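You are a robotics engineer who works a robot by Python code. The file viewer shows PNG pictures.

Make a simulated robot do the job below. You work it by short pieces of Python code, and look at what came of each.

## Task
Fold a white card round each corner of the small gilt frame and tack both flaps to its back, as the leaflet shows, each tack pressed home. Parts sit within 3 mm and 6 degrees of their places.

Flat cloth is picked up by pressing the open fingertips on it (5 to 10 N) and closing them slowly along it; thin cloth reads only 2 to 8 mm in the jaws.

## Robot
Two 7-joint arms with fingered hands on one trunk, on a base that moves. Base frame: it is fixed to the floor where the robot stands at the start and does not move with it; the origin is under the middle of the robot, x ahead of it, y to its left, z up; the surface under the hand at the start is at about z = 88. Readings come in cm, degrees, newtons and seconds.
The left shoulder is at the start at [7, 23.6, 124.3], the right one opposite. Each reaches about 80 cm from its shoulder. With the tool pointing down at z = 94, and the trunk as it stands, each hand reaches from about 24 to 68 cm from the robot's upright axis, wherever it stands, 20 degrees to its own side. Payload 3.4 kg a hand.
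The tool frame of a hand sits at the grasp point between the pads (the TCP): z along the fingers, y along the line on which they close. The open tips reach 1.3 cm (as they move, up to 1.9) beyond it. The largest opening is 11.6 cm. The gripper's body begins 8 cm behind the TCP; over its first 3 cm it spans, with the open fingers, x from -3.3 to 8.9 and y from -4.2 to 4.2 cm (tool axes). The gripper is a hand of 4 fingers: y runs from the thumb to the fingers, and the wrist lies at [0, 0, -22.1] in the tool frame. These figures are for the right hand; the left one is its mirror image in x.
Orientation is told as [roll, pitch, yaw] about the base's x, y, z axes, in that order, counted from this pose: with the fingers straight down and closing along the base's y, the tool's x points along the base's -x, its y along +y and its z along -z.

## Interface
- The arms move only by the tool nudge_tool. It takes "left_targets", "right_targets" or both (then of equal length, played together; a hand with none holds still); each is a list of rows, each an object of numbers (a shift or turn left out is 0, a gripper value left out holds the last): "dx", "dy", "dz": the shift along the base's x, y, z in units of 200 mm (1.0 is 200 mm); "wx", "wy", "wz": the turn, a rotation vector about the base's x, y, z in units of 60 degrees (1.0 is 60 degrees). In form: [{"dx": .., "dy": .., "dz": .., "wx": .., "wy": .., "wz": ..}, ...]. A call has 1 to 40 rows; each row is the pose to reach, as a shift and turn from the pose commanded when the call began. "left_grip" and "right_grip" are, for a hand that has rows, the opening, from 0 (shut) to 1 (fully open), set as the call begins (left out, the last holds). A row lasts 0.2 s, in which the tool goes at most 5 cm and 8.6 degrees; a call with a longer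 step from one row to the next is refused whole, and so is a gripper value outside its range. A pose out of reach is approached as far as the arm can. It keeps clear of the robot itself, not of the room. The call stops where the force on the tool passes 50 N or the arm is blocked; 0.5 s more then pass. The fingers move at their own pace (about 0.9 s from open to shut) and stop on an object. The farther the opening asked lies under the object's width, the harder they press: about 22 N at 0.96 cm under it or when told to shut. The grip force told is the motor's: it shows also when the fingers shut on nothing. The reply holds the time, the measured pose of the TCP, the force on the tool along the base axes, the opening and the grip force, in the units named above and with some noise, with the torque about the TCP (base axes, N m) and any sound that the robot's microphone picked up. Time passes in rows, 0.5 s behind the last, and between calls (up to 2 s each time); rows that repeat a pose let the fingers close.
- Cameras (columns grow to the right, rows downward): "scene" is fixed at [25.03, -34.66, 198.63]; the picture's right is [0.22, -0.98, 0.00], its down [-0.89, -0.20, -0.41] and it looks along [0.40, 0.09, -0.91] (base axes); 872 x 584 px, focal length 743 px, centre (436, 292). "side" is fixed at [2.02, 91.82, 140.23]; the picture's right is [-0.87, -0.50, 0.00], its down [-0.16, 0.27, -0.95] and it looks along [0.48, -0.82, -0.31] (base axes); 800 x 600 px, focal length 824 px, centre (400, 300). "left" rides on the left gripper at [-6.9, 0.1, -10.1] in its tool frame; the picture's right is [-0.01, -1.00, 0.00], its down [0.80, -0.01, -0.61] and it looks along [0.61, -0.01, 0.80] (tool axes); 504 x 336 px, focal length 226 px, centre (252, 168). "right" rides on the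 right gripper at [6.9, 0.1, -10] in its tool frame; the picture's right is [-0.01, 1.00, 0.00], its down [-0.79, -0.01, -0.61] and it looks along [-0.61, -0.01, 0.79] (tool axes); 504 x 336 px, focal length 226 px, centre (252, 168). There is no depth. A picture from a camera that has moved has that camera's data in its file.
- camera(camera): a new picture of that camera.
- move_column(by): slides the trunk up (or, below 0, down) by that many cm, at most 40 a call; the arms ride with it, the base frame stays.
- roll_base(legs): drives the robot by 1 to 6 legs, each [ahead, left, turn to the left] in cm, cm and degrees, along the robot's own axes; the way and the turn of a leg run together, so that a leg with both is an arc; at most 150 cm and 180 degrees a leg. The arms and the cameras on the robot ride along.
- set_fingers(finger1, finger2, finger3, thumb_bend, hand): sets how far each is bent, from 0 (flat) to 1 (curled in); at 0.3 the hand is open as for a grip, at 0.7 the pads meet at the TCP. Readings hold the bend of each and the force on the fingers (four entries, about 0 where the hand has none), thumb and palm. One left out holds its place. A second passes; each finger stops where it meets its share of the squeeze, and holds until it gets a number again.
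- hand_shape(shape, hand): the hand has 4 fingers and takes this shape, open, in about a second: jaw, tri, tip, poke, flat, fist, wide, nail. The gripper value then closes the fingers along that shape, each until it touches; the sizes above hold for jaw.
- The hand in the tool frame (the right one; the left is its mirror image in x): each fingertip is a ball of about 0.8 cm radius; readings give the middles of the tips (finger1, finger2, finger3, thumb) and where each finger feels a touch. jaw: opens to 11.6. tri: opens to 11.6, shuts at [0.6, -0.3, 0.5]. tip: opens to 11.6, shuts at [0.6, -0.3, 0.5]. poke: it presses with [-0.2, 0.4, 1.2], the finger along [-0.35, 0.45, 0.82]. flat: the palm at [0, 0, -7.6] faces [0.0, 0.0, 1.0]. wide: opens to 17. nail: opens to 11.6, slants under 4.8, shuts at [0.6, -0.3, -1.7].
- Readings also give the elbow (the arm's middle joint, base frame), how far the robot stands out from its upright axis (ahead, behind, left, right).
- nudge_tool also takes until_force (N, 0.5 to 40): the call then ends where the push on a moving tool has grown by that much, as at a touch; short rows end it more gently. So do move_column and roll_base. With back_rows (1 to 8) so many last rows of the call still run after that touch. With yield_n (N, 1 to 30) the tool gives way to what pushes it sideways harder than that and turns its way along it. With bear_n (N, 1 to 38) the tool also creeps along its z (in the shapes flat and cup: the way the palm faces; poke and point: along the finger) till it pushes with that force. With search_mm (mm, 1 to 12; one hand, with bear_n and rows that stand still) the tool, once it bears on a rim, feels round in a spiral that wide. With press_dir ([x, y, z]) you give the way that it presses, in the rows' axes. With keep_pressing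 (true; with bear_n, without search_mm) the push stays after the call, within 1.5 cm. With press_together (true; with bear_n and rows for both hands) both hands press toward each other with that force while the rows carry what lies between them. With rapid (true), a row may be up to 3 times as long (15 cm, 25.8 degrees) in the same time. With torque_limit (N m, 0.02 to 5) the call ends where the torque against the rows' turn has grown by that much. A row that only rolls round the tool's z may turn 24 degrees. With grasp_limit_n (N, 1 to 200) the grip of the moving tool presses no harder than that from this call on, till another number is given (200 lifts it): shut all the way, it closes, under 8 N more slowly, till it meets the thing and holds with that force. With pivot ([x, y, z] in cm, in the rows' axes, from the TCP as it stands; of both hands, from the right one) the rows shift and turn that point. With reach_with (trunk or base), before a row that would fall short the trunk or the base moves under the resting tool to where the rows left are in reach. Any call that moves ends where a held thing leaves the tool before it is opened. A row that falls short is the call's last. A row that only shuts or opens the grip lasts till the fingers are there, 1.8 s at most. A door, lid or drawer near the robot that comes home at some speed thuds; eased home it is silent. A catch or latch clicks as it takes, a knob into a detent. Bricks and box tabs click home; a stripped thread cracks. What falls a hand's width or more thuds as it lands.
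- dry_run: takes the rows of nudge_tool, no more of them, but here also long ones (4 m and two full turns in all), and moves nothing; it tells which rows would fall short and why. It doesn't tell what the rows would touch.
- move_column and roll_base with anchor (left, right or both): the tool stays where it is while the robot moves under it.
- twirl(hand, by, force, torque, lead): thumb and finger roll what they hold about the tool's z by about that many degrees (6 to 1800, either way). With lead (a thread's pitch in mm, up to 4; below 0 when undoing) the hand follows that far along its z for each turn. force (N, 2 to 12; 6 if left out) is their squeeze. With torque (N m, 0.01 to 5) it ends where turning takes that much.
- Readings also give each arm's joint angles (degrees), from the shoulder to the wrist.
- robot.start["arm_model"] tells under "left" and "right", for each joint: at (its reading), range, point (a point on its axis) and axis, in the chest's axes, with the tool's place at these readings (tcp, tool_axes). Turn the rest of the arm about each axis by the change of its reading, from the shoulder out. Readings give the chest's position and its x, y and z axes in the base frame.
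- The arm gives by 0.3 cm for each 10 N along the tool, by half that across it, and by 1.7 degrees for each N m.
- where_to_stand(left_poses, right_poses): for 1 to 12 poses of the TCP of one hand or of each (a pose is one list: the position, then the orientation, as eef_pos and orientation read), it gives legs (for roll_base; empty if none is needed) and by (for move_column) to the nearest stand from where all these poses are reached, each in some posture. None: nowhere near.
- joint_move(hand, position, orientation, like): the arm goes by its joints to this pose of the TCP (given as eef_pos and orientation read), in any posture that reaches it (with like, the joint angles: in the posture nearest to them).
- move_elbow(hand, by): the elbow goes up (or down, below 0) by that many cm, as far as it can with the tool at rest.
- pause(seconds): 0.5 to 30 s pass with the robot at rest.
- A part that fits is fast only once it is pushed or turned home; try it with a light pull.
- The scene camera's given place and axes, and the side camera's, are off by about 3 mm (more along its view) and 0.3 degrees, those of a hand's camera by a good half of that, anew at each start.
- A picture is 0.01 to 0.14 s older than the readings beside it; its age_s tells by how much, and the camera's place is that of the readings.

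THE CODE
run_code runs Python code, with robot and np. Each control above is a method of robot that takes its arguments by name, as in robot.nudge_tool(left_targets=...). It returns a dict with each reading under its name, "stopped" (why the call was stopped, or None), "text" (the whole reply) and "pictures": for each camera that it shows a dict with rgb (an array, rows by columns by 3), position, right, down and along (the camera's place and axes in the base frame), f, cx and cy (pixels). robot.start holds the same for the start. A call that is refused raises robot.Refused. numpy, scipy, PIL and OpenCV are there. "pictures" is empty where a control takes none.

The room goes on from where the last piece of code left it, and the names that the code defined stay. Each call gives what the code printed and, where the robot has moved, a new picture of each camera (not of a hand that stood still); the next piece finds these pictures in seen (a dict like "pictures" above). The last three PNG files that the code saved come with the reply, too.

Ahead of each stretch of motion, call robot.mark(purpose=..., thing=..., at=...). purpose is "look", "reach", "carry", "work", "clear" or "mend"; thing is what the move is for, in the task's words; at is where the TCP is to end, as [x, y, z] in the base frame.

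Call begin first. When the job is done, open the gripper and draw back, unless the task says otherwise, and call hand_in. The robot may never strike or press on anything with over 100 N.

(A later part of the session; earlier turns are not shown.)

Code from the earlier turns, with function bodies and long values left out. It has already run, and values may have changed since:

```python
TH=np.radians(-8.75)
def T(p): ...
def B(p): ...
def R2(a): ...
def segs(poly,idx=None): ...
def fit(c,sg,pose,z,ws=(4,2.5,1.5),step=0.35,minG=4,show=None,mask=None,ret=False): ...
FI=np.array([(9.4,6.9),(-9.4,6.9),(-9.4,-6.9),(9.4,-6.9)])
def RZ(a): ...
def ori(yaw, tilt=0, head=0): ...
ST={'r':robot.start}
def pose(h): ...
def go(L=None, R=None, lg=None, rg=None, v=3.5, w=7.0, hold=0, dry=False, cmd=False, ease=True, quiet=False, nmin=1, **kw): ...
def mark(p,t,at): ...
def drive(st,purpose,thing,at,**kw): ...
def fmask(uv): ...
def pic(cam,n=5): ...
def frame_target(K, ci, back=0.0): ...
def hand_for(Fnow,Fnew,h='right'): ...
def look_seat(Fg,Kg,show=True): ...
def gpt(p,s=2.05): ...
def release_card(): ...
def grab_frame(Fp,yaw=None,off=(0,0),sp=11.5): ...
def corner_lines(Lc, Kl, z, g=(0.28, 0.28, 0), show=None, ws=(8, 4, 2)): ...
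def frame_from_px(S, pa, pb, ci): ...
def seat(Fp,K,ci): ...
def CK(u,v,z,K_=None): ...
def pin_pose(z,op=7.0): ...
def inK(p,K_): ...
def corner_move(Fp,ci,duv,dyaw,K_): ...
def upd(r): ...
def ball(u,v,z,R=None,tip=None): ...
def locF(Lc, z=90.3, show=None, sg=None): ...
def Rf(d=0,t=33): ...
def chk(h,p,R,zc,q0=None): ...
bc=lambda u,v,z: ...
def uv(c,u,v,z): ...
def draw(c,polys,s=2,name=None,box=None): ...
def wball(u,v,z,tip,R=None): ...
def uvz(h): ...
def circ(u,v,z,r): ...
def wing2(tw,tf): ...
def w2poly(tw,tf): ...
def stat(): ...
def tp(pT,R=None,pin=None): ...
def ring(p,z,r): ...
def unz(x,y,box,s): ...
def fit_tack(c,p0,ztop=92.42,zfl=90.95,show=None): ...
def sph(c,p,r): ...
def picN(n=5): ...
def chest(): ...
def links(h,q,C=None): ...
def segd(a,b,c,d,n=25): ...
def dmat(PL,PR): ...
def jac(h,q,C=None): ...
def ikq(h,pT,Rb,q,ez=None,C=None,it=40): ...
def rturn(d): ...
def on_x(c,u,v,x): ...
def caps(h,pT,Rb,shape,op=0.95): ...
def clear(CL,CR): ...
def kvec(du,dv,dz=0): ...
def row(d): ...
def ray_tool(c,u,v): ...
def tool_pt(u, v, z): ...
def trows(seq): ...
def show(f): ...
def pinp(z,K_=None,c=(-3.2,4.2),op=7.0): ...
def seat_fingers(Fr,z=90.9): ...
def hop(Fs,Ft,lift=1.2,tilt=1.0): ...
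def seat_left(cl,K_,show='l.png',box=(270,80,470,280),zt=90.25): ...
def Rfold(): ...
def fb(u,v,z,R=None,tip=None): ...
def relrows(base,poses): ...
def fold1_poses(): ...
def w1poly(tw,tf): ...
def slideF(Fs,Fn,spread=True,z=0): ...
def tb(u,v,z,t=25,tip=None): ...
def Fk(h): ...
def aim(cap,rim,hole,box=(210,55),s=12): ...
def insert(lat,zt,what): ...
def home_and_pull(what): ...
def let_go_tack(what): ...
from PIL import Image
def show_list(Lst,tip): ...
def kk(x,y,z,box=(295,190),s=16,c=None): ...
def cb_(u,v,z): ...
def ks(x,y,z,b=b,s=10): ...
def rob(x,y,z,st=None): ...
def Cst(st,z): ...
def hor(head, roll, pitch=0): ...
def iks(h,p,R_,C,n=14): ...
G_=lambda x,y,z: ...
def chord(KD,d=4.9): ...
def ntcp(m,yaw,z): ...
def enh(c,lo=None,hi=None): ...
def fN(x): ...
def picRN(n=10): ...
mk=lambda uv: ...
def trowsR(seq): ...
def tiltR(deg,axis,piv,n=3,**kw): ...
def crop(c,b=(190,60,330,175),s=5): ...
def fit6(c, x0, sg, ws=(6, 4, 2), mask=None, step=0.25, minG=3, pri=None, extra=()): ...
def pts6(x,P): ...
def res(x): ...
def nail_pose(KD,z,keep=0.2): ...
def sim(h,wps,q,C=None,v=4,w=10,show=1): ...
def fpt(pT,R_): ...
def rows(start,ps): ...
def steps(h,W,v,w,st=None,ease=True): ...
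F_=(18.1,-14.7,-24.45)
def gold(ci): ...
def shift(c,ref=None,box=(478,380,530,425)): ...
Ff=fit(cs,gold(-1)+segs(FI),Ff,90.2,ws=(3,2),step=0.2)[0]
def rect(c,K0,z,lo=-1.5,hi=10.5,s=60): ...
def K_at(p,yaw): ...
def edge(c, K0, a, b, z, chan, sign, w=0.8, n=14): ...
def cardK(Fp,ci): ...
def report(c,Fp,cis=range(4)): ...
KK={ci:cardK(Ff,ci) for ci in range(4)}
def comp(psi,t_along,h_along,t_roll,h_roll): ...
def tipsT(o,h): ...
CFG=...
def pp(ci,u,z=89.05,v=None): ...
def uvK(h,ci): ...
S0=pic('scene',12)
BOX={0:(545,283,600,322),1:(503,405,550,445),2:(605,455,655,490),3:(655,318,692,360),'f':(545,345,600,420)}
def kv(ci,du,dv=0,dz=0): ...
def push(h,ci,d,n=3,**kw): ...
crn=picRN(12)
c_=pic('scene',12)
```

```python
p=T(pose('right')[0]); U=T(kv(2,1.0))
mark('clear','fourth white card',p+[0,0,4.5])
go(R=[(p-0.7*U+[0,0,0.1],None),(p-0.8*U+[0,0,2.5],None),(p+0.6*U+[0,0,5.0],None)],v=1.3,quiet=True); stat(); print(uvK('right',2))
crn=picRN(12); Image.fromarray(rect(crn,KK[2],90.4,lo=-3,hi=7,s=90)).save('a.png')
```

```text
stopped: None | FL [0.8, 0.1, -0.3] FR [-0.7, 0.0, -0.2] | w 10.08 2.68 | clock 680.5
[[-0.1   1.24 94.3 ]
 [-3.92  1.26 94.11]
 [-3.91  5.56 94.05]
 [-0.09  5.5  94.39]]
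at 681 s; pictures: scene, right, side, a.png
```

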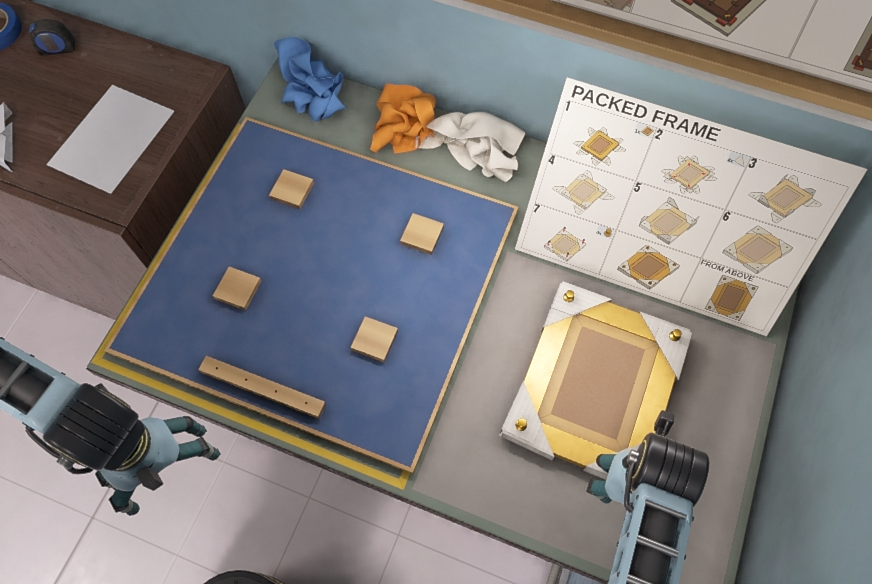

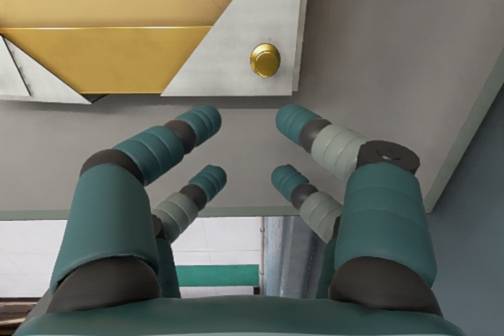

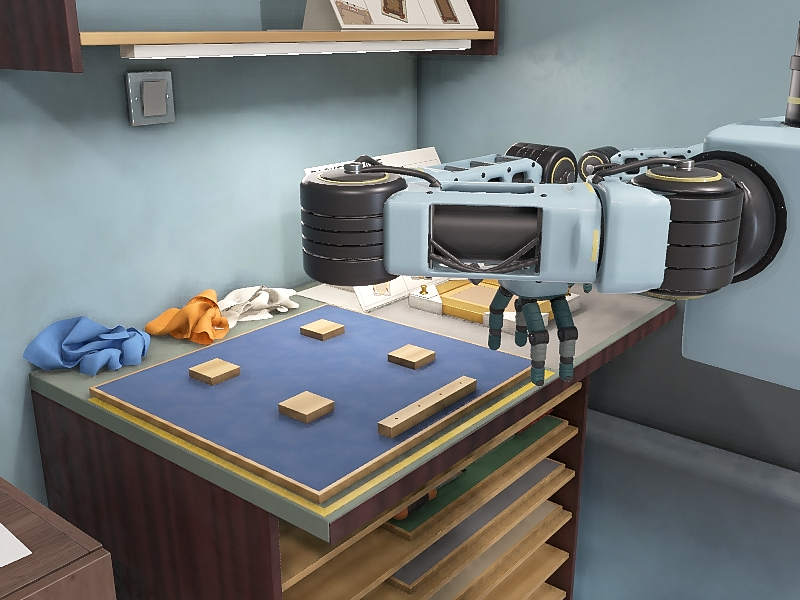

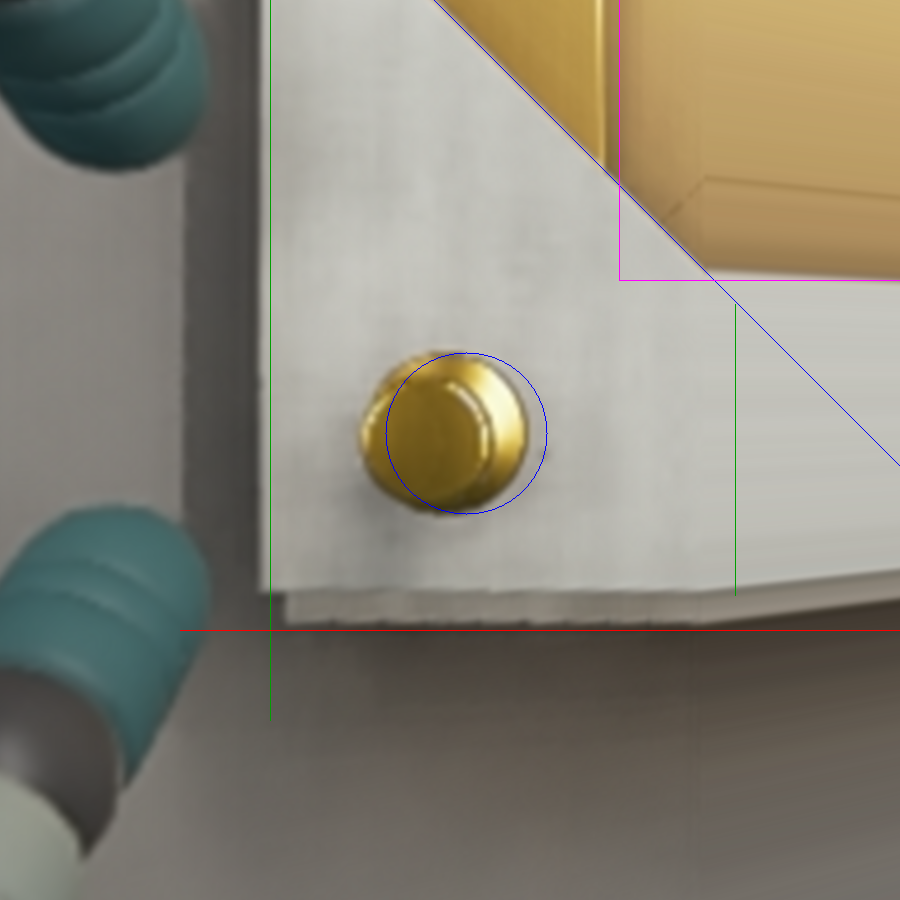

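```python
CFG[1]=('right',comp(KK[1][2]+180,4,KK[1][2],0,0),2.6,0,1.3)
w1_=pp(1,-1.2,94.6); hov=pp(1,-2.1,92.0); dn=pp(1,-2.0,89.2); en=pp(1,-0.7,89.2)
RW=[(np.array([57.5,-39,96.0]),ori(135)),w1_,hov]
q=np.array(ST['r']['right_joint angles']); ok=True
for p,R_ in RW+[dn,en]:
    q,P_,e=ikq('right',p,R_,q); tt=np.array([inK(B(p)+R_@t,KK[1]) for t in tipsT(2.6,'right')]); print(p.round(1),q.round(),round(e,2),P_[3].round(1),tt.round(1).tolist()); ok&=tt[:,2].min()>88.85 and P_[3][1]>-58
t_=go(R=RW+[dn,en],dry=True); print(t_)
if t_.startswith('every') and ok:
    mark('mend','first white card',dn[0])
    go(R=RW,v=2.6,quiet=True); stat(); print(uvK('right',1))
    if ST['r']['stopped'] is None and uvK('right',1)[:,0].max()<-1.7:
        go(R=[dn],v=0.8,until_force=3,quiet=True); stat(); print(uvK('right',1))
    crn=picRN(12); Image.fromarray(rect(crn,KK[1],90.4,lo=-3,hi=7,s=90)).save('a.png')
    S1=pic('scene',12); Image.fromarray(rect(S1,KK[2],90.4)).save('b.png')
```

```text
[ 57.5 -39.   96. ] [ 83.  41. -89.  56. -92.  84. -36.] 0.0 [ 27.3 -41.1 121.4] [[11.5, 0.3, 95.5], [8.9, -2.4, 95.5], [5.9, 0.5, 95.5], [8.5, 3.2, 95.5]]
[ 60.7 -27.2  94.9] [ 83.  24. -91.  51. -96.  85.  23.] 0.0 [ 31.7 -34.1 120.9] [[-1.2, 1.3, 94.6], [-5.0, 1.3, 94.3], [-5.0, 5.5, 94.3], [-1.2, 5.5, 94.6]]
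[ 60.7 -26.3  92.3] [ 80.  21. -91.  49. -97.  82.  23.] 0.0 [ 31.9 -33.1 119.7] [[-2.1, 1.3, 92.0], [-5.9, 1.3, 91.7], [-5.9, 5.5, 91.7], [-2.1, 5.5, 92.0]]
[ 60.7 -26.4  89.5] [ 78.  20. -92.  45. -98.  79.  22.] 0.0 [ 32.  -32.3 118.4] [[-2.0, 1.3, 89.2], [-5.8, 1.3, 88.9], [-5.8, 5.5, 88.9], [-2.0, 5.5, 89.2]]
[ 60.7 -27.7  89.5] [ 78.  21. -92.  45. -98.  79.  20.] 0.0 [ 31.8 -32.8 118.4] [[-0.7, 1.3, 89.2], [-4.5, 1.3, 88.9], [-4.5, 5.5, 88.9], [-0.7, 5.5, 89.2]]
every row is in reach
right fingertips at the last pose, as now bent (base frame): [[53.4, -38.1, 89.2], [54.1, -34.4, 89.0], [58.2, -35.1, 88.9], [57.6, -38.8, 89.3]]
stopped: None | FL [-0.4, -0.1, 0.0] FR [0.3, 0.6, 0.3] | w 10.08 2.68 | clock 684.9
[[-2.1   1.37 92.02]
 [-5.92  1.37 91.83]
 [-5.92  5.67 91.73]
 [-2.1   5.63 92.07]]
stopped: None | FL [0.3, 0.2, 0.0] FR [0.0, 0.0, 0.1] | w 10.08 2.68 | clock 686.8
[[-2.08  1.18 89.13]
 [-5.9   1.18 88.96]
 [-5.9   5.48 88.89]
 [-2.08  5.44 89.21]]
at 687 s; pictures: scene, right, side, a.png, b.png
```

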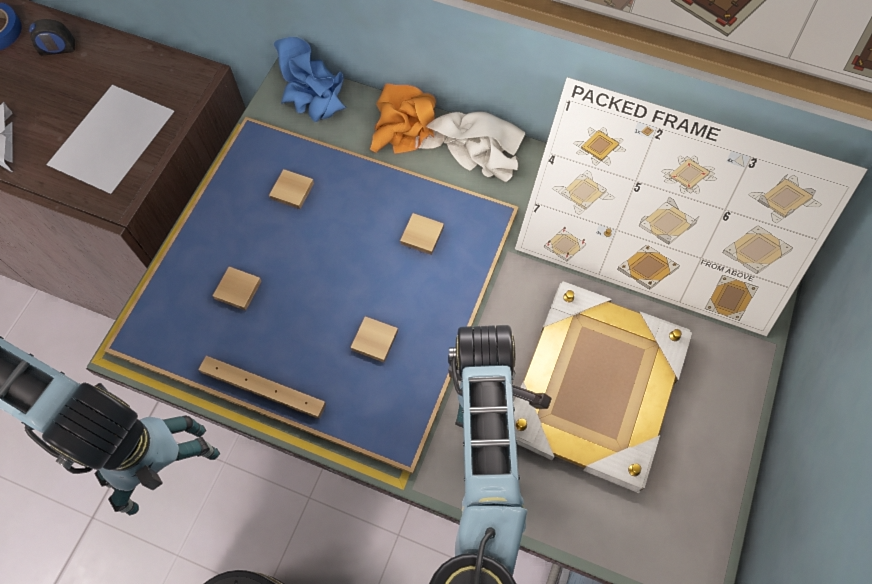

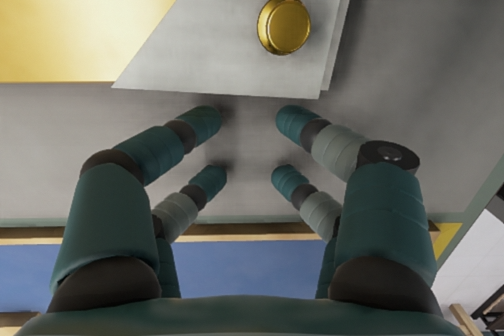

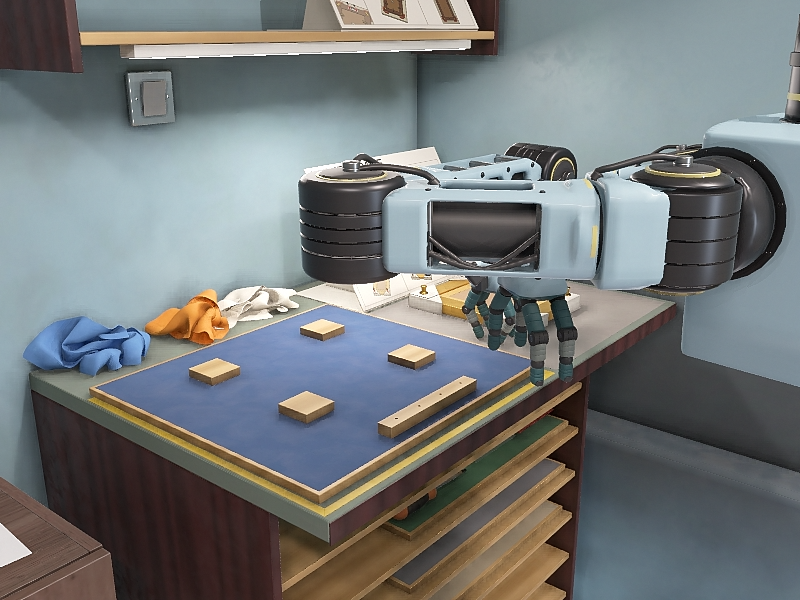

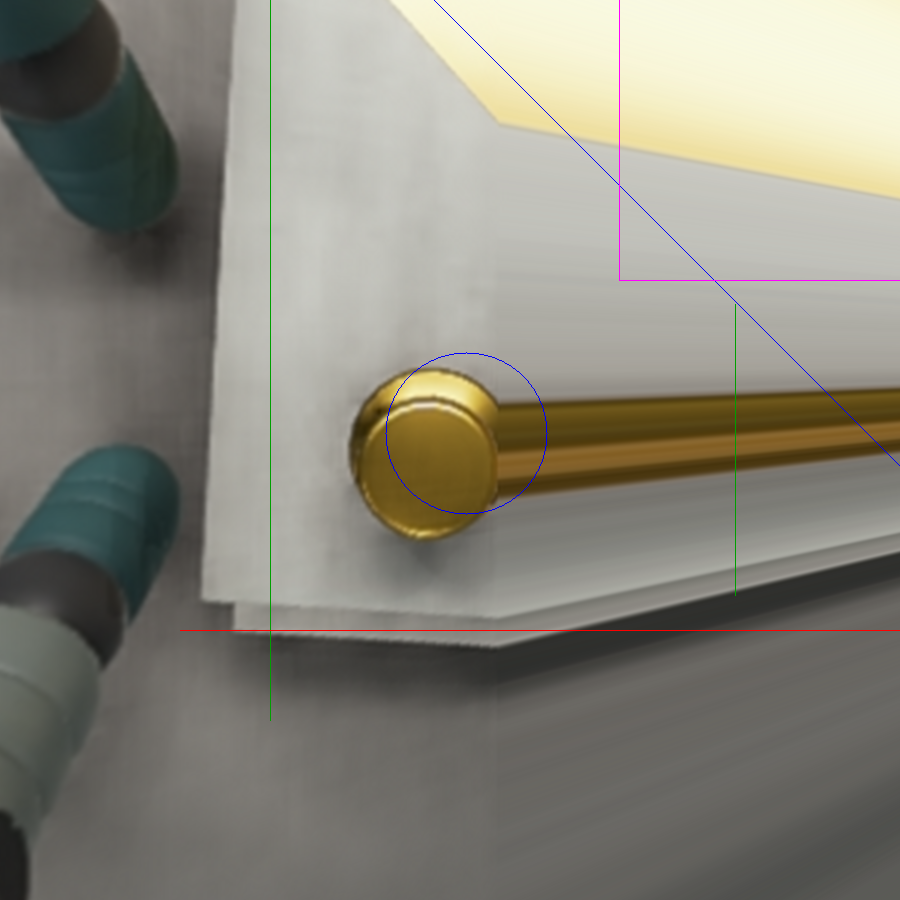

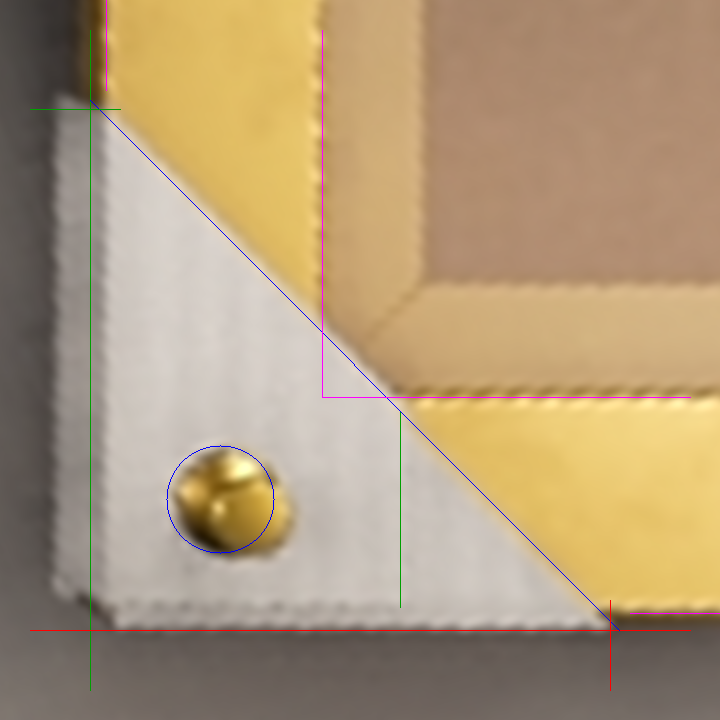

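```python
push('right',1,1.02,4,until_force=4); print(ST['r'].get('right_touch'),ST['r']['right_finger forces'])
crn=picRN(12); Image.fromarray(rect(crn,KK[1],90.4,lo=-3,hi=7,s=90)).save('a.png')
c_=pic('scene',12); print({k:shift(c_,S1,BOX[k]) for k in (0,2,3)})
```

```text
stopped: None | FL [0.0, 0.3, 0.4] FR [0.8, 1.4, 1.3] | w 10.08 2.68 | clock 688.1
[[-1.01  1.22 89.24]
 [-4.83  1.22 89.07]
 [-4.83  5.52 89.  ]
 [-1.02  5.48 89.32]]
[[2.59, 2.23, 0.43], None, None, None] [1.2, 0.0, 0.0, 0.0, 0.1, 0.0]
{0: array([ 0.  , -0.02], dtype=float32), 2: array([0.08, 0.04], dtype=float32), 3: array([ 0.05, -0.04], dtype=float32)}
at 688 s; pictures: scene, right, side, a.png
```

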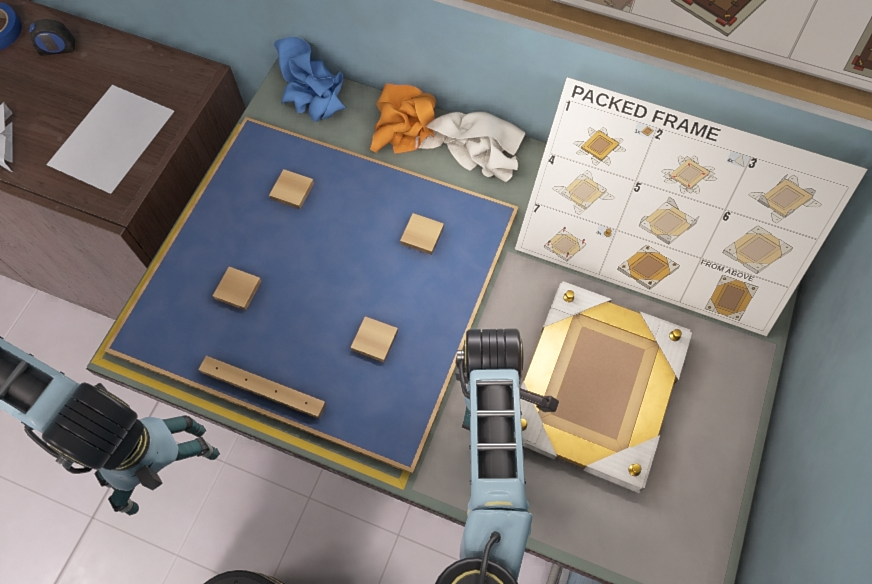

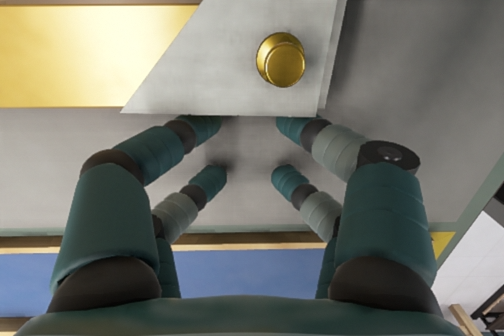

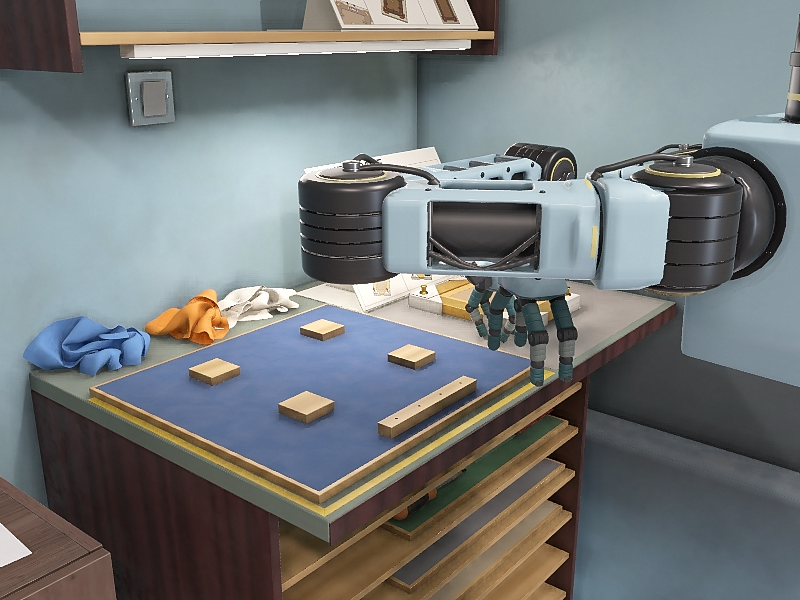

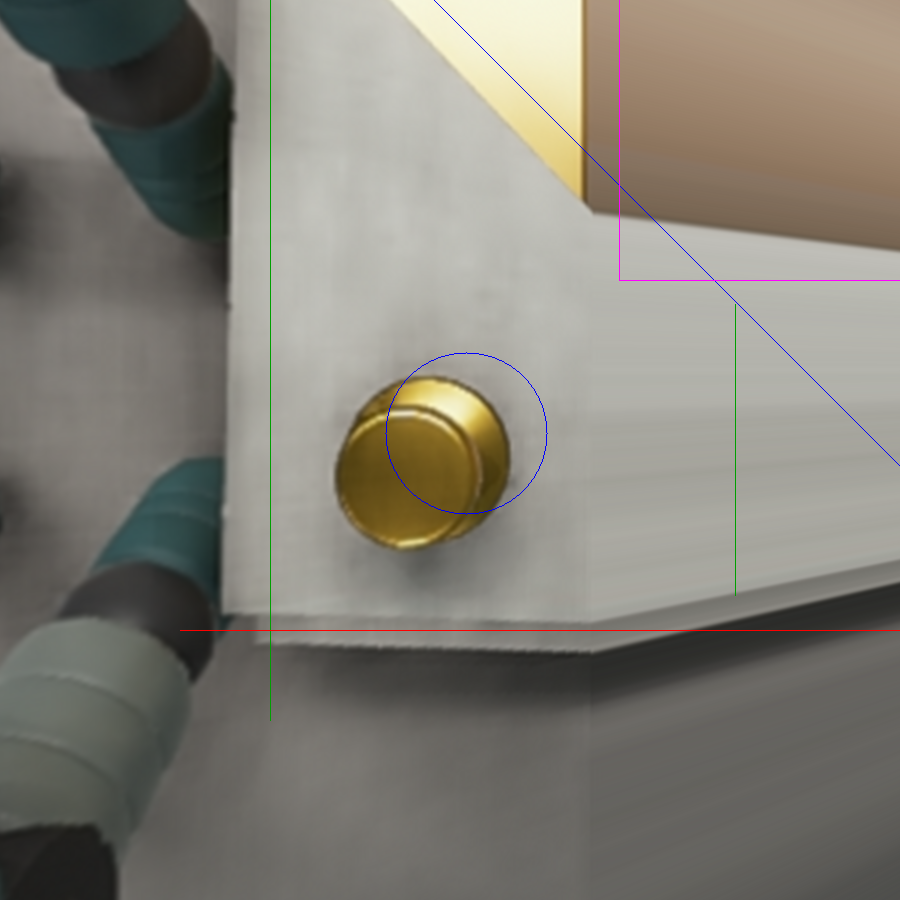

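```python
push('right',1,0.16,1); print(ST['r'].get('right_touch'),ST['r']['right_finger forces'])
crn=picRN(12); im=rect(crn,KK[1],90.4,lo=-3,hi=7,s=90); Image.fromarray(im).save('a.png')
Image.fromarray(np.clip((im[540:700,180:420].astype(float)-120)*3+120,0,255).astype(np.uint8)).resize((960,640),Image.BICUBIC).save('b.png')
c_=pic('scene',12); print({k:shift(c_,S1,BOX[k]) for k in (0,2,3)})
```

```text
stopped: None | FL [0.2, 0.1, 1.1] FR [0.0, 1.6, -0.1] | w 10.08 2.65 | clock 688.7
[[-0.97  1.23 89.21]
 [-4.79  1.23 89.03]
 [-4.79  5.53 88.95]
 [-0.97  5.49 89.28]]
[[2.62, 2.18, 0.53], None, None, [2.59, -2.06, 0.48]] [1.0, 0.0, 0.0, 0.0, 0.3, 0.0]
{0: array([ 0.03, -0.01], dtype=float32), 2: array([0.15, 0.04], dtype=float32), 3: array([ 0.08, -0.04], dtype=float32)}
at 689 s; pictures: scene, side, a.png, b.png
```

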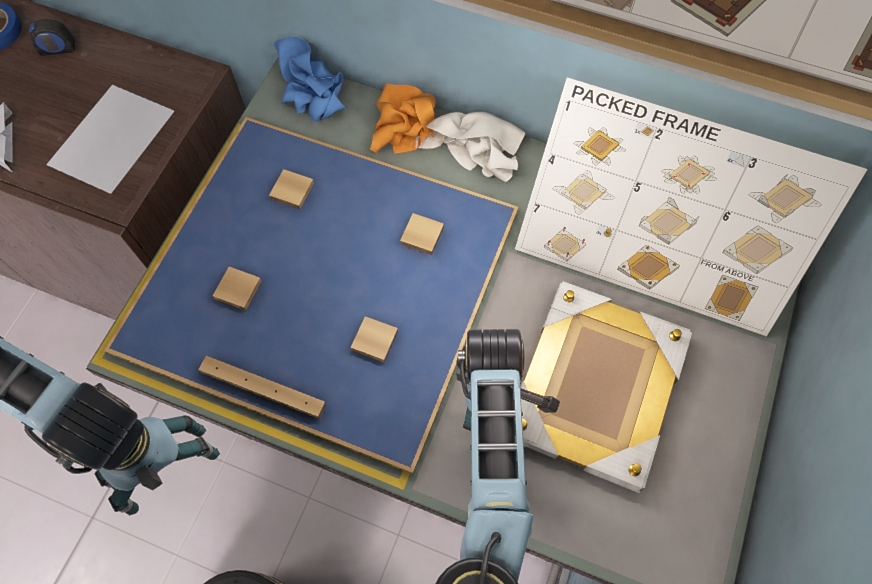

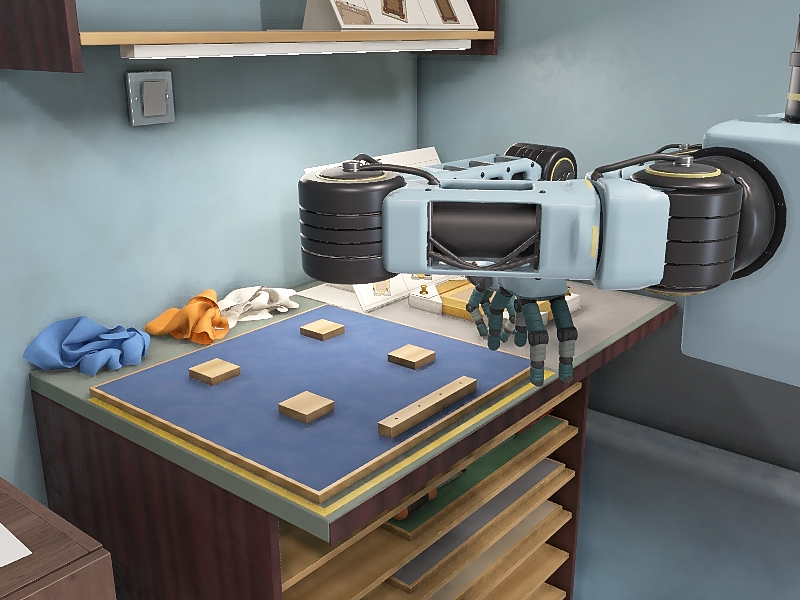

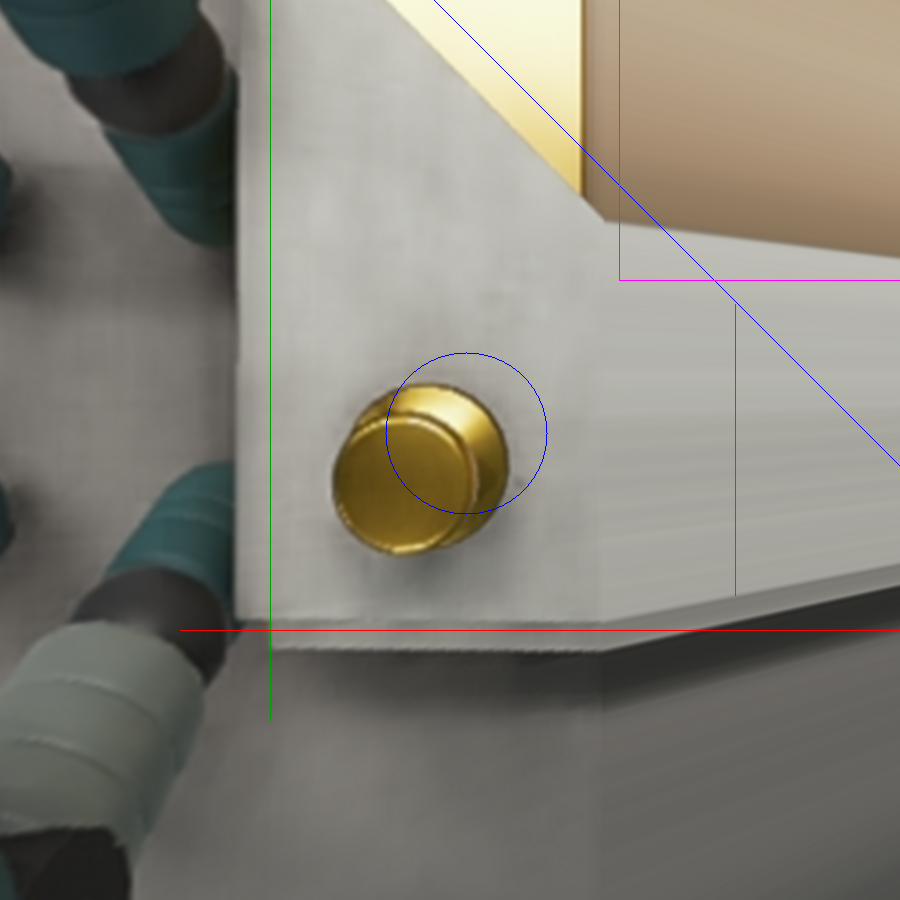

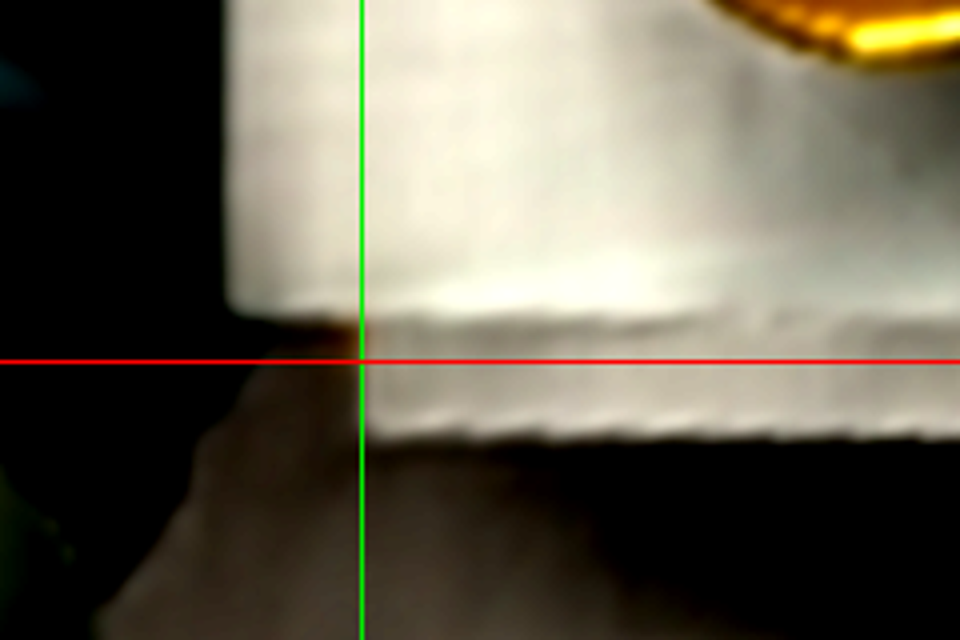

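```python
print(ST['r']['chest position'])
for ta in (36,42):
  CFG[3]=('right',comp(KK[3][2]+90,ta,KK[3][2]-90,14,KK[3][2]),10,1,2.6)
  CFG[0]=('left',comp(KK[0][2]-90,ta,KK[0][2]+90,14,KK[0][2]),10,3,2.6)
  for zc in (125,118):
    C=Cst((18.1,-14.7,-24.45),zc)
    for ci in (3,0):
        h,R_,o,k,v0=CFG[ci]; p,_=pp(ci,-2.0)
        q0={'right':[80,10,-80,40,-90,60,-100],'left':[80,10,-80,40,-80,70,30]}[h]
        q,P_,e=ikq(h,p,R_,np.array(q0,float),None,C)
        cam=B(p)+R_@np.array([6.9 if h=='right' else -6.9,0.1,-10])
        print(ta,zc,ci,h,p.round(1),q.round(),'err',round(e,2),'elbow',P_[3].round(1),'wrist',P_[5].round(1),'cam',inK(cam,KK[ci]).round(1))
        if zc==125: print('    tips uvz',[inK(B(p)+R_@t,KK[ci]).round(1).tolist() for t in tipsT(o,h)])
```

```text
[2.94, 0.61, 124.41]
36 125 3 right [ 82.2 -49.   91.9] [  73.   -6.  -72.    7.  -86.   44. -109.] err 0.33 elbow [ 40.8 -44.7 117.9] wrist [ 68.8 -53.  109.2] cam [  0.2   1.6 103.7]
    tips uvz [[-2.5, -0.5, 91.2], [-2.0, 2.6, 89.0], [9.3, 2.6, 91.9], [8.7, -0.5, 94.0]]
36 125 0 left [ 80.5 -34.5  91.9] [ 72.   6. -72.  16. -71.  70.  26.] err 0.91 elbow [ 58.4  -6.9 117.2] wrist [ 84.1 -21.2 109.3] cam [ 2.4 -7.6 95.9]
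    tips uvz [[9.3, 2.6, 91.9], [8.7, 5.7, 94.0], [-2.5, 5.7, 91.2], [-2.0, 2.6, 89.0]]
36 118 3 right [ 82.2 -49.   91.9] [ 77.   9. -79.  35. -92.  49. -88.] err 0.0 elbow [ 38.8 -51.2 112.6] wrist [ 69.1 -53.1 109.3] cam [  0.2   1.6 103.7]
36 118 0 left [ 80.5 -34.5  91.9] [ 77.  12. -74.  27. -71.  74.  36.] err 0.0 elbow [ 60.   -4.6 112.7] wrist [ 85.  -21.6 109.3] cam [ 2.4 -7.6 95.9]
42 125 3 right [ 82. -49.  92.] [ 69.   9. -79.  36. -93.  35. -90.] err 0.0 elbow [ 37.7 -51.1 115.6] wrist [ 67.1 -52.8 108. ] cam [  0.2   3.1 103.7]
    tips uvz [[-2.6, -0.2, 91.5], [-2.0, 2.6, 89.0], [9.3, 2.6, 91.9], [8.6, -0.2, 94.3]]
42 125 0 left [ 80.5 -34.4  92. ] [ 71.   4. -68.   9. -67.  70.  19.] err 0.13 elbow [ 58.   -7.7 117.2] wrist [ 84.5 -19.5 108. ] cam [ 2.7 -8.1 94.8]
    tips uvz [[9.3, 2.6, 91.9], [8.6, 5.4, 94.3], [-2.6, 5.4, 91.5], [-2.0, 2.6, 89.0]]
42 118 3 right [ 82. -49.  92.] [ 75.  16. -81.  48. -97.  41. -79.] err 0.0 elbow [ 36.9 -54.1 111.7] wrist [ 67.1 -52.8 108. ] cam [  0.2   3.1 103.7]
42 118 0 left [ 80.5 -34.4  92. ] [ 73.  18. -71.  37. -69.  69.  37.] err 0.0 elbow [ 60.5  -1.4 111.3] wrist [ 84.7 -19.6 108. ] cam [ 2.7 -8.1 94.8]
at 689 s; pictures: none, as the robot has not moved
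```

```python
CFG[3]=('right',comp(KK[3][2]+90,40,KK[3][2]-90,14,KK[3][2]),10,1,2.6)
CFG[0]=('left',comp(KK[0][2]-90,40,KK[0][2]+90,14,KK[0][2]),10,3,2.6)
def fromF(pT,R_):
    x,y,h=ST['r']['robot x, y, heading']; g=T([x,y,0])[:2]; dh=(h-np.degrees(TH))-F_[2]
    return np.r_[g+R2(dh)@(np.array(pT[:2])-F_[:2]),pT[2]],RZ(dh)@R_
pRF=pp(3,-2.0,102.5)[0]+[-4,2,0]; pLF=np.array([67,-20,108.])
RG=fromF(pRF,CFG[3][1]); LG=fromF(pLF,CFG[0][1]); print(pRF,RG[0],LG[0])
p=T(pose('right')[0]); U=T(kv(1,1.0)); pL=T(pose('left')[0])
RW=[(p-0.7*U+[0,0,0.1],None),(p-0.9*U+[0,0,3],None),(p-2*U+[0.5,0,7],ori(100)),((p+RG[0])/2+[0,0,4],comp(160,18,10,5,89)),RG]
LW=[((pL+LG[0])/2,comp(85,18,287,6,197)),LG]
t_=go(L=LW,R=RW,dry=True); print(t_)
for h,W in (('right',RW),('left',LW)):
    q=np.array(ST['r'][h+'_joint angles'])
    for p_,R_ in W:
        q,P_,e=ikq(h,p_,pose(h)[1] if R_ is None else R_,q); print(h,p_.round(1),q.round(),round(e,2),P_[3].round(1),P_[5].round(1))
```

```text
[ 78.06 -47.02 105.44] [ 69.44 -10.59 105.44] [ 50.42  11.56 108.  ]
every row is in reach
left fingertips at the last pose, as now bent (base frame): [[45.5, 4.0, 107.8], [46.5, 1.2, 110.2], [57.6, 2.9, 107.4], [56.5, 5.7, 105.1]]
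right fingertips at the last pose, as now bent (base frame): [[69.1, -23.1, 105.7], [66.0, -23.0, 103.4], [65.5, -18.9, 104.4], [68.4, -19.1, 106.8]]
right [ 60.7 -26.7  89.7] [ 77.  21. -92.  46. -98.  79.  22.] 0.0 [ 32.  -32.7 118.6] [ 60.7 -25.2 111.8]
right [ 60.7 -26.5  92.6] [ 80.  22. -91.  50. -97.  82.  23.] 0.0 [ 31.9 -33.5 119.9] [ 60.7 -25.  114.7]
right [ 61.2 -25.4  96.6] [ 83.  23. -89.  51. -94.  85.  12.] 0.0 [ 32.  -33.8 121.5] [ 61.2 -25.4 118.7]
right [ 65.1 -19.  101.5] [ 86.  28. -86.  67. -97.  70. -36.] 0.0 [ 31.1 -35.9 122.7] [ 58.3 -22.  122.4]
right [ 69.4 -10.6 105.4] [  83.   26.  -84.   71. -101.   49.  -63.] 0.0 [ 31.4 -35.2 121.7] [ 57.1 -18.8 121.9]
left [ 42.4  10.1 105.3] [ 86.  62. -82. 126. -82.  77.  66.] 0.0 [ 29.8  44.9 123.6] [ 42.5  17.3 126.2]
left [ 50.4  11.6 108. ] [ 79.  68. -77. 109. -63.  63.  64.] 0.0 [ 27.4  46.6 122.5] [ 50.1  26.4 124.5]
at 689 s; pictures: scene, side
```

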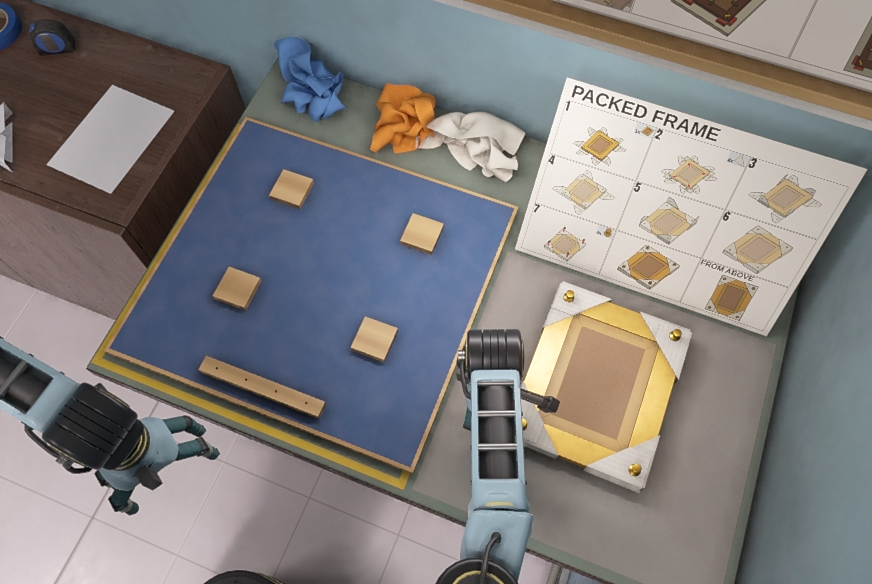

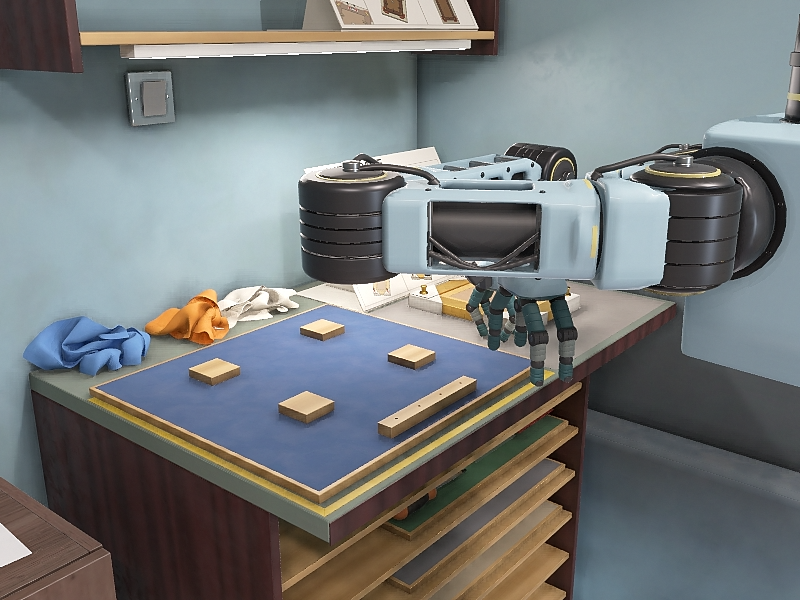

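```python
pRF=np.array([80.5,-44.5,105.4]); RG=fromF(pRF,CFG[3][1])
RW0=[(p-0.7*U+[0,0,0.1],None),(p-0.9*U+[0,0,3.2],None)]
RW=[(p-2*U+[0.5,0,7],ori(100)),((p+RG[0])/2+[0,0,4],comp(160,18,10,5,89)),RG]
q=np.array(ST['r']['right_joint angles'])
for p_,R_ in RW: q,P_,e=ikq('right',p_,R_,q)
x,y,h=ST['r']['robot x, y, heading']; g=T([x,y,0])[:2]
def toF(pt):
    x,y,h=ST['r']['robot x, y, heading']; return np.array(F_[:2])+R2(F_[2]-(h-np.degrees(TH)))@(np.array(pt[:2])-T([x,y,0])[:2])
print(q.round(),e,toF(P_[3]))
t_=go(L=LW,R=RW,dry=True).split('\n')[0]; print(t_)
if t_.startswith('every'):
    mark('clear','first white card',RW0[-1][0])
    go(R=RW0,v=1.2,quiet=True,ease=False); stat()
    mark('mend','third white card',RG[0])
    go(L=LW,R=RW,rg=10,v=3.2,quiet=True); stat()
    eF=toF(T(np.array(ST['r']['right_elbow']))); print('elbow at F',eF)
    S2=pic('scene',16); Image.fromarray(np.hstack([rect(S2,KK[1],90.4),rect(S2,KK[2],90.4)])).save('b.png')
    if eF[1]>-57.5 and ST['r']['stopped'] is None:
        r=drive(F_,'mend','third white card',pRF); stat()
        if r['stopped'] is None:
            r=robot.move_column(by=117-r['chest position'][2]); upd(r); stat(); print(r['chest position'],T(pose('right')[0]),T(pose('left')[0]),T(np.array(r['right_elbow'])))
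```

```text
[  84.   19.  -84.   63. -101.   49.  -63.] 5.480391939837048e-06 [ 36.6  -55.66]
every row is in reach
stopped: None | FL [-0.2, 0.0, 0.1] FR [-0.2, 0.3, -0.4] | w 10.08 2.65 | clock 690.1
stopped: None | FL [-0.2, -0.4, -0.3] FR [0.1, 0.2, 0.6] | w 10.08 10.1 | clock 695.0
elbow at F [ 36.3  -55.73]
t 697.3 stopped None base [15.88, -17.7, -33.2] chest z 124.33 []
left T [ 67.27 -20.28 107.81] rpy [ 17.9  38.5 100.3] F [ 0.2 -0.7 -0.9] w 10.08 gf 0.1 ff [0.0, 0.1, 0.1, 0.2, 0.0, 0.1] elbow [ 56.1  20.5 122.4] q [77.8, 68.1, -75.6, 110.0, -63.9, 63.6, 63.7]
right T [ 80.67 -44.78 105.25] rpy [-18.5  38.4 167.5] F [-0.5  0.1  0.3] w 10.1 gf 0.1 ff [0.0, 0.0, 0.0, 0.0, 0.1, 0.1] elbow [ 36.3 -56.1 121.9] q [83.1, 19.2, -82.8, 63.8, -101.5, 49.5, -63.2]
stand [ 18.39 -15.08] -24.450000000000003
stopped: None | FL [0.1, -0.7, -0.9] FR [-0.5, 0.2, 0.3] | w 10.08 10.1 | clock 697.3
stopped: None | FL [0.3, 0.1, -0.6] FR [0.6, -1.2, -0.1] | w 10.08 10.1 | clock 698.9
[16.09, -17.66, 117.05] [ 80.54 -44.4   98.02] [ 66.98 -20.05 100.66] [ 36.29 -55.82 114.26]
at 699 s; pictures: scene, right, left, side, b.png
```

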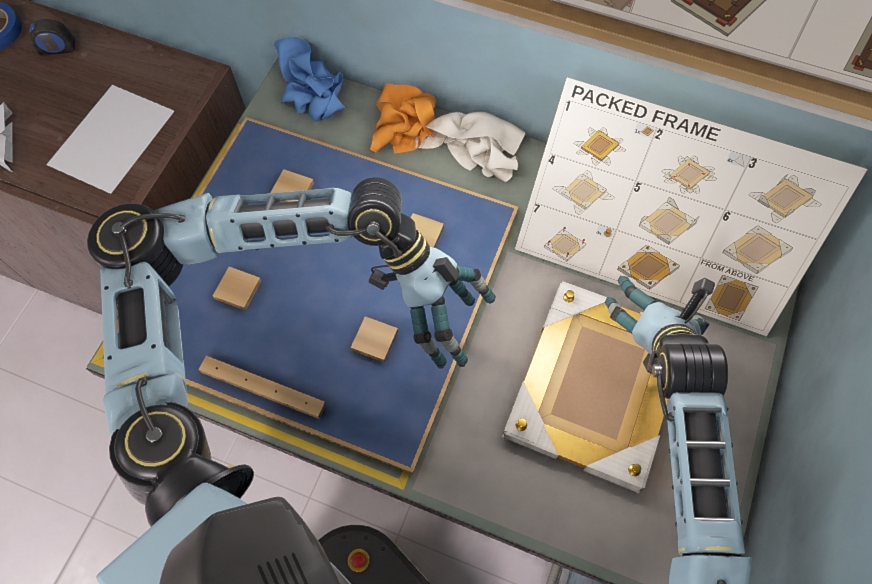

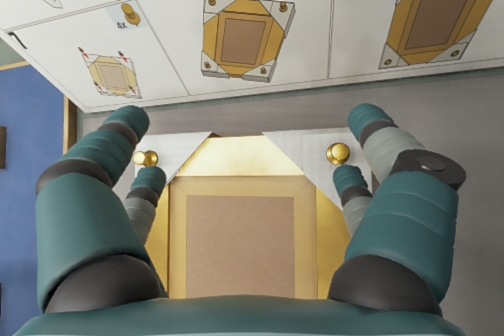

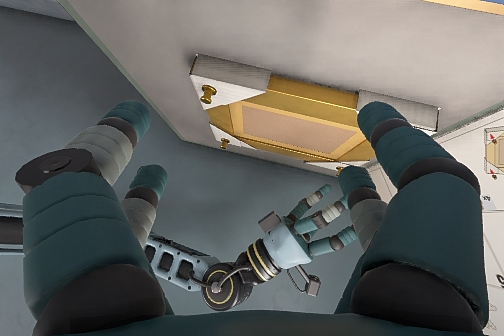

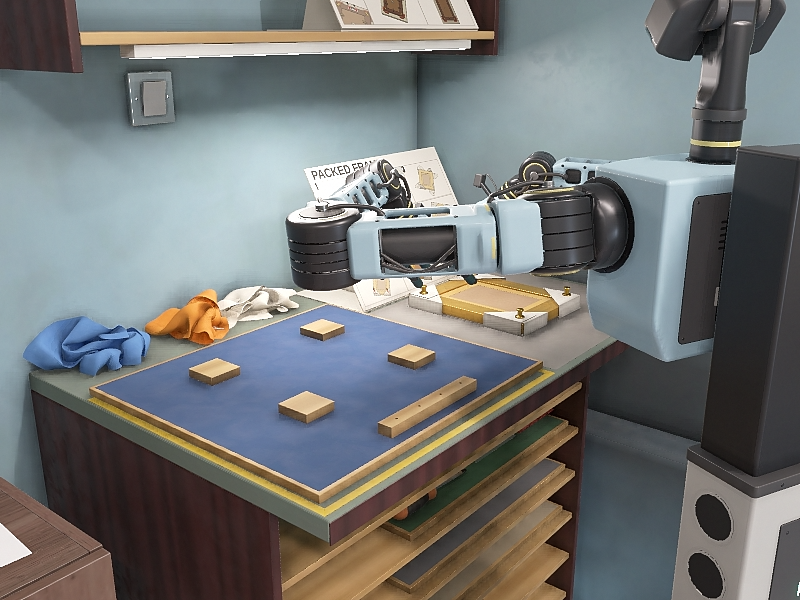

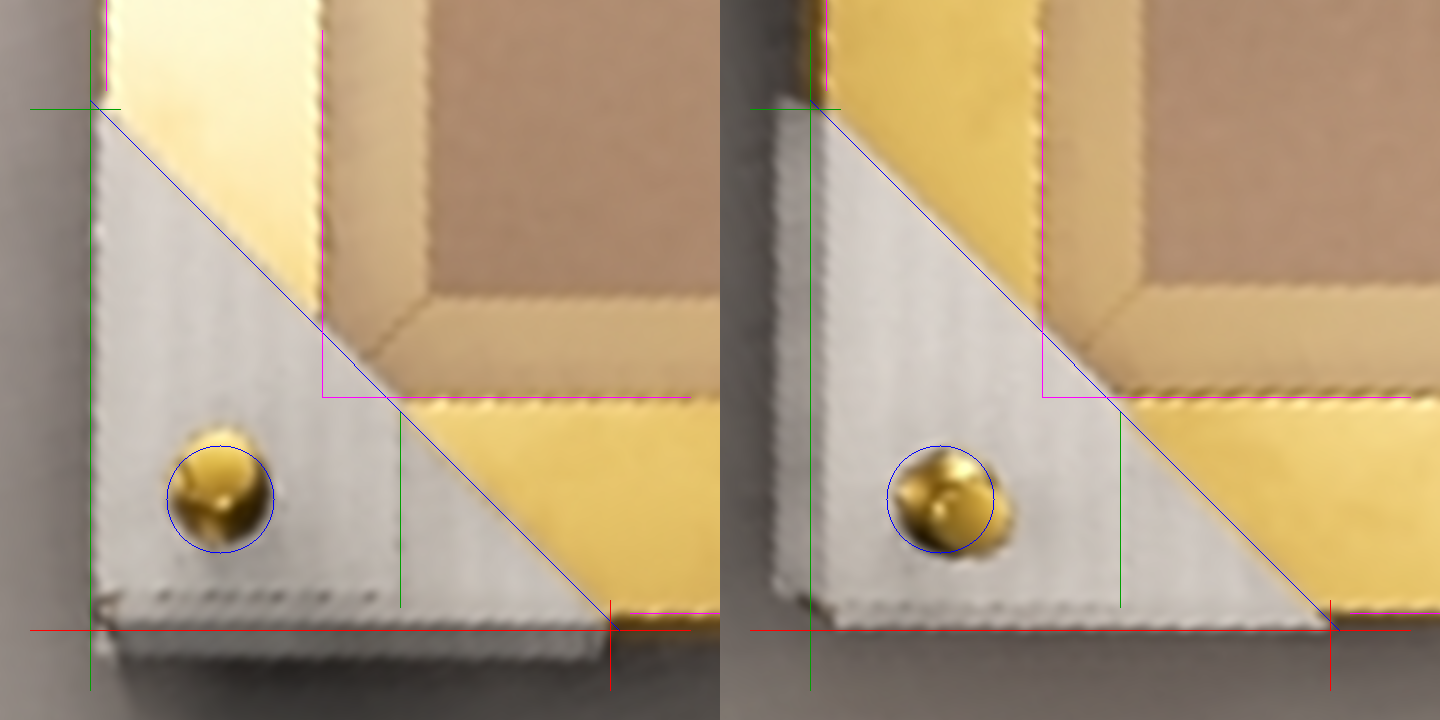

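```python
crn=picRN(12); cr=pic('right',12)
Image.fromarray(np.hstack([rect(crn,KK[3],90.4),rect(crn,KK[0],90.4)])).save('a.png')
print(fit(crn,gold(-1)+segs(FI),Ff,90.2,ws=(8,4,2),mask=fmask,step=0.2),fit(cr,gold(-1)+segs(FI),Ff,90.2,ws=(8,4,2),mask=fmask,step=0.2))
hov=pp(3,-2.2,92.2); dn=pp(3,-2.1,89.15); en=pp(3,-0.8,89.15)
q=np.array(ST['r']['right_joint angles'])
for p_,R_ in [hov,dn,en]:
    q,P_,e=ikq('right',p_,R_,q); tt=np.array([inK(B(p_)+R_@t,KK[3]) for t in tipsT(10,'right')]); print(p_.round(1),q.round(),round(e,2),P_[3].round(1),tt.round(1).tolist())
print(go(R=[hov,dn,en],dry=True))
```

```text
(array([ 70.17, -41.44,  -0.71]), 117, 412, 0.1) (array([ 70.39, -41.12,  -0.87]), 118, 412, 0.11)
[ 82.1 -49.2  95.1] [ 80.  16. -80.  49. -95.  47. -79.] 0.0 [ 37.3 -54.5 112.9] [[-2.8, -0.3, 94.6], [-2.2, 2.6, 92.2], [9.1, 2.6, 95.0], [8.5, -0.3, 97.4]]
[ 82.1 -49.1  92.1] [ 77.  14. -81.  46. -95.  44. -81.] 0.0 [ 37.4 -53.9 111.5] [[-2.7, -0.3, 91.5], [-2.1, 2.6, 89.2], [9.2, 2.6, 92.0], [8.6, -0.3, 94.3]]
[ 82.1 -47.8  92.1] [ 77.  14. -82.  48. -97.  44. -77.] 0.0 [ 37.5 -53.8 111.5] [[-1.4, -0.3, 91.5], [-0.8, 2.6, 89.2], [10.5, 2.6, 92.0], [9.9, -0.3, 94.3]]
every row is in reach
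right fingertips at the last pose, as now bent (base frame): [[74.6, -66.0, 91.5], [71.8, -64.9, 89.1], [73.7, -53.8, 91.9], [76.5, -54.9, 94.3]]
at 699 s; pictures: scene, side, a.png
```

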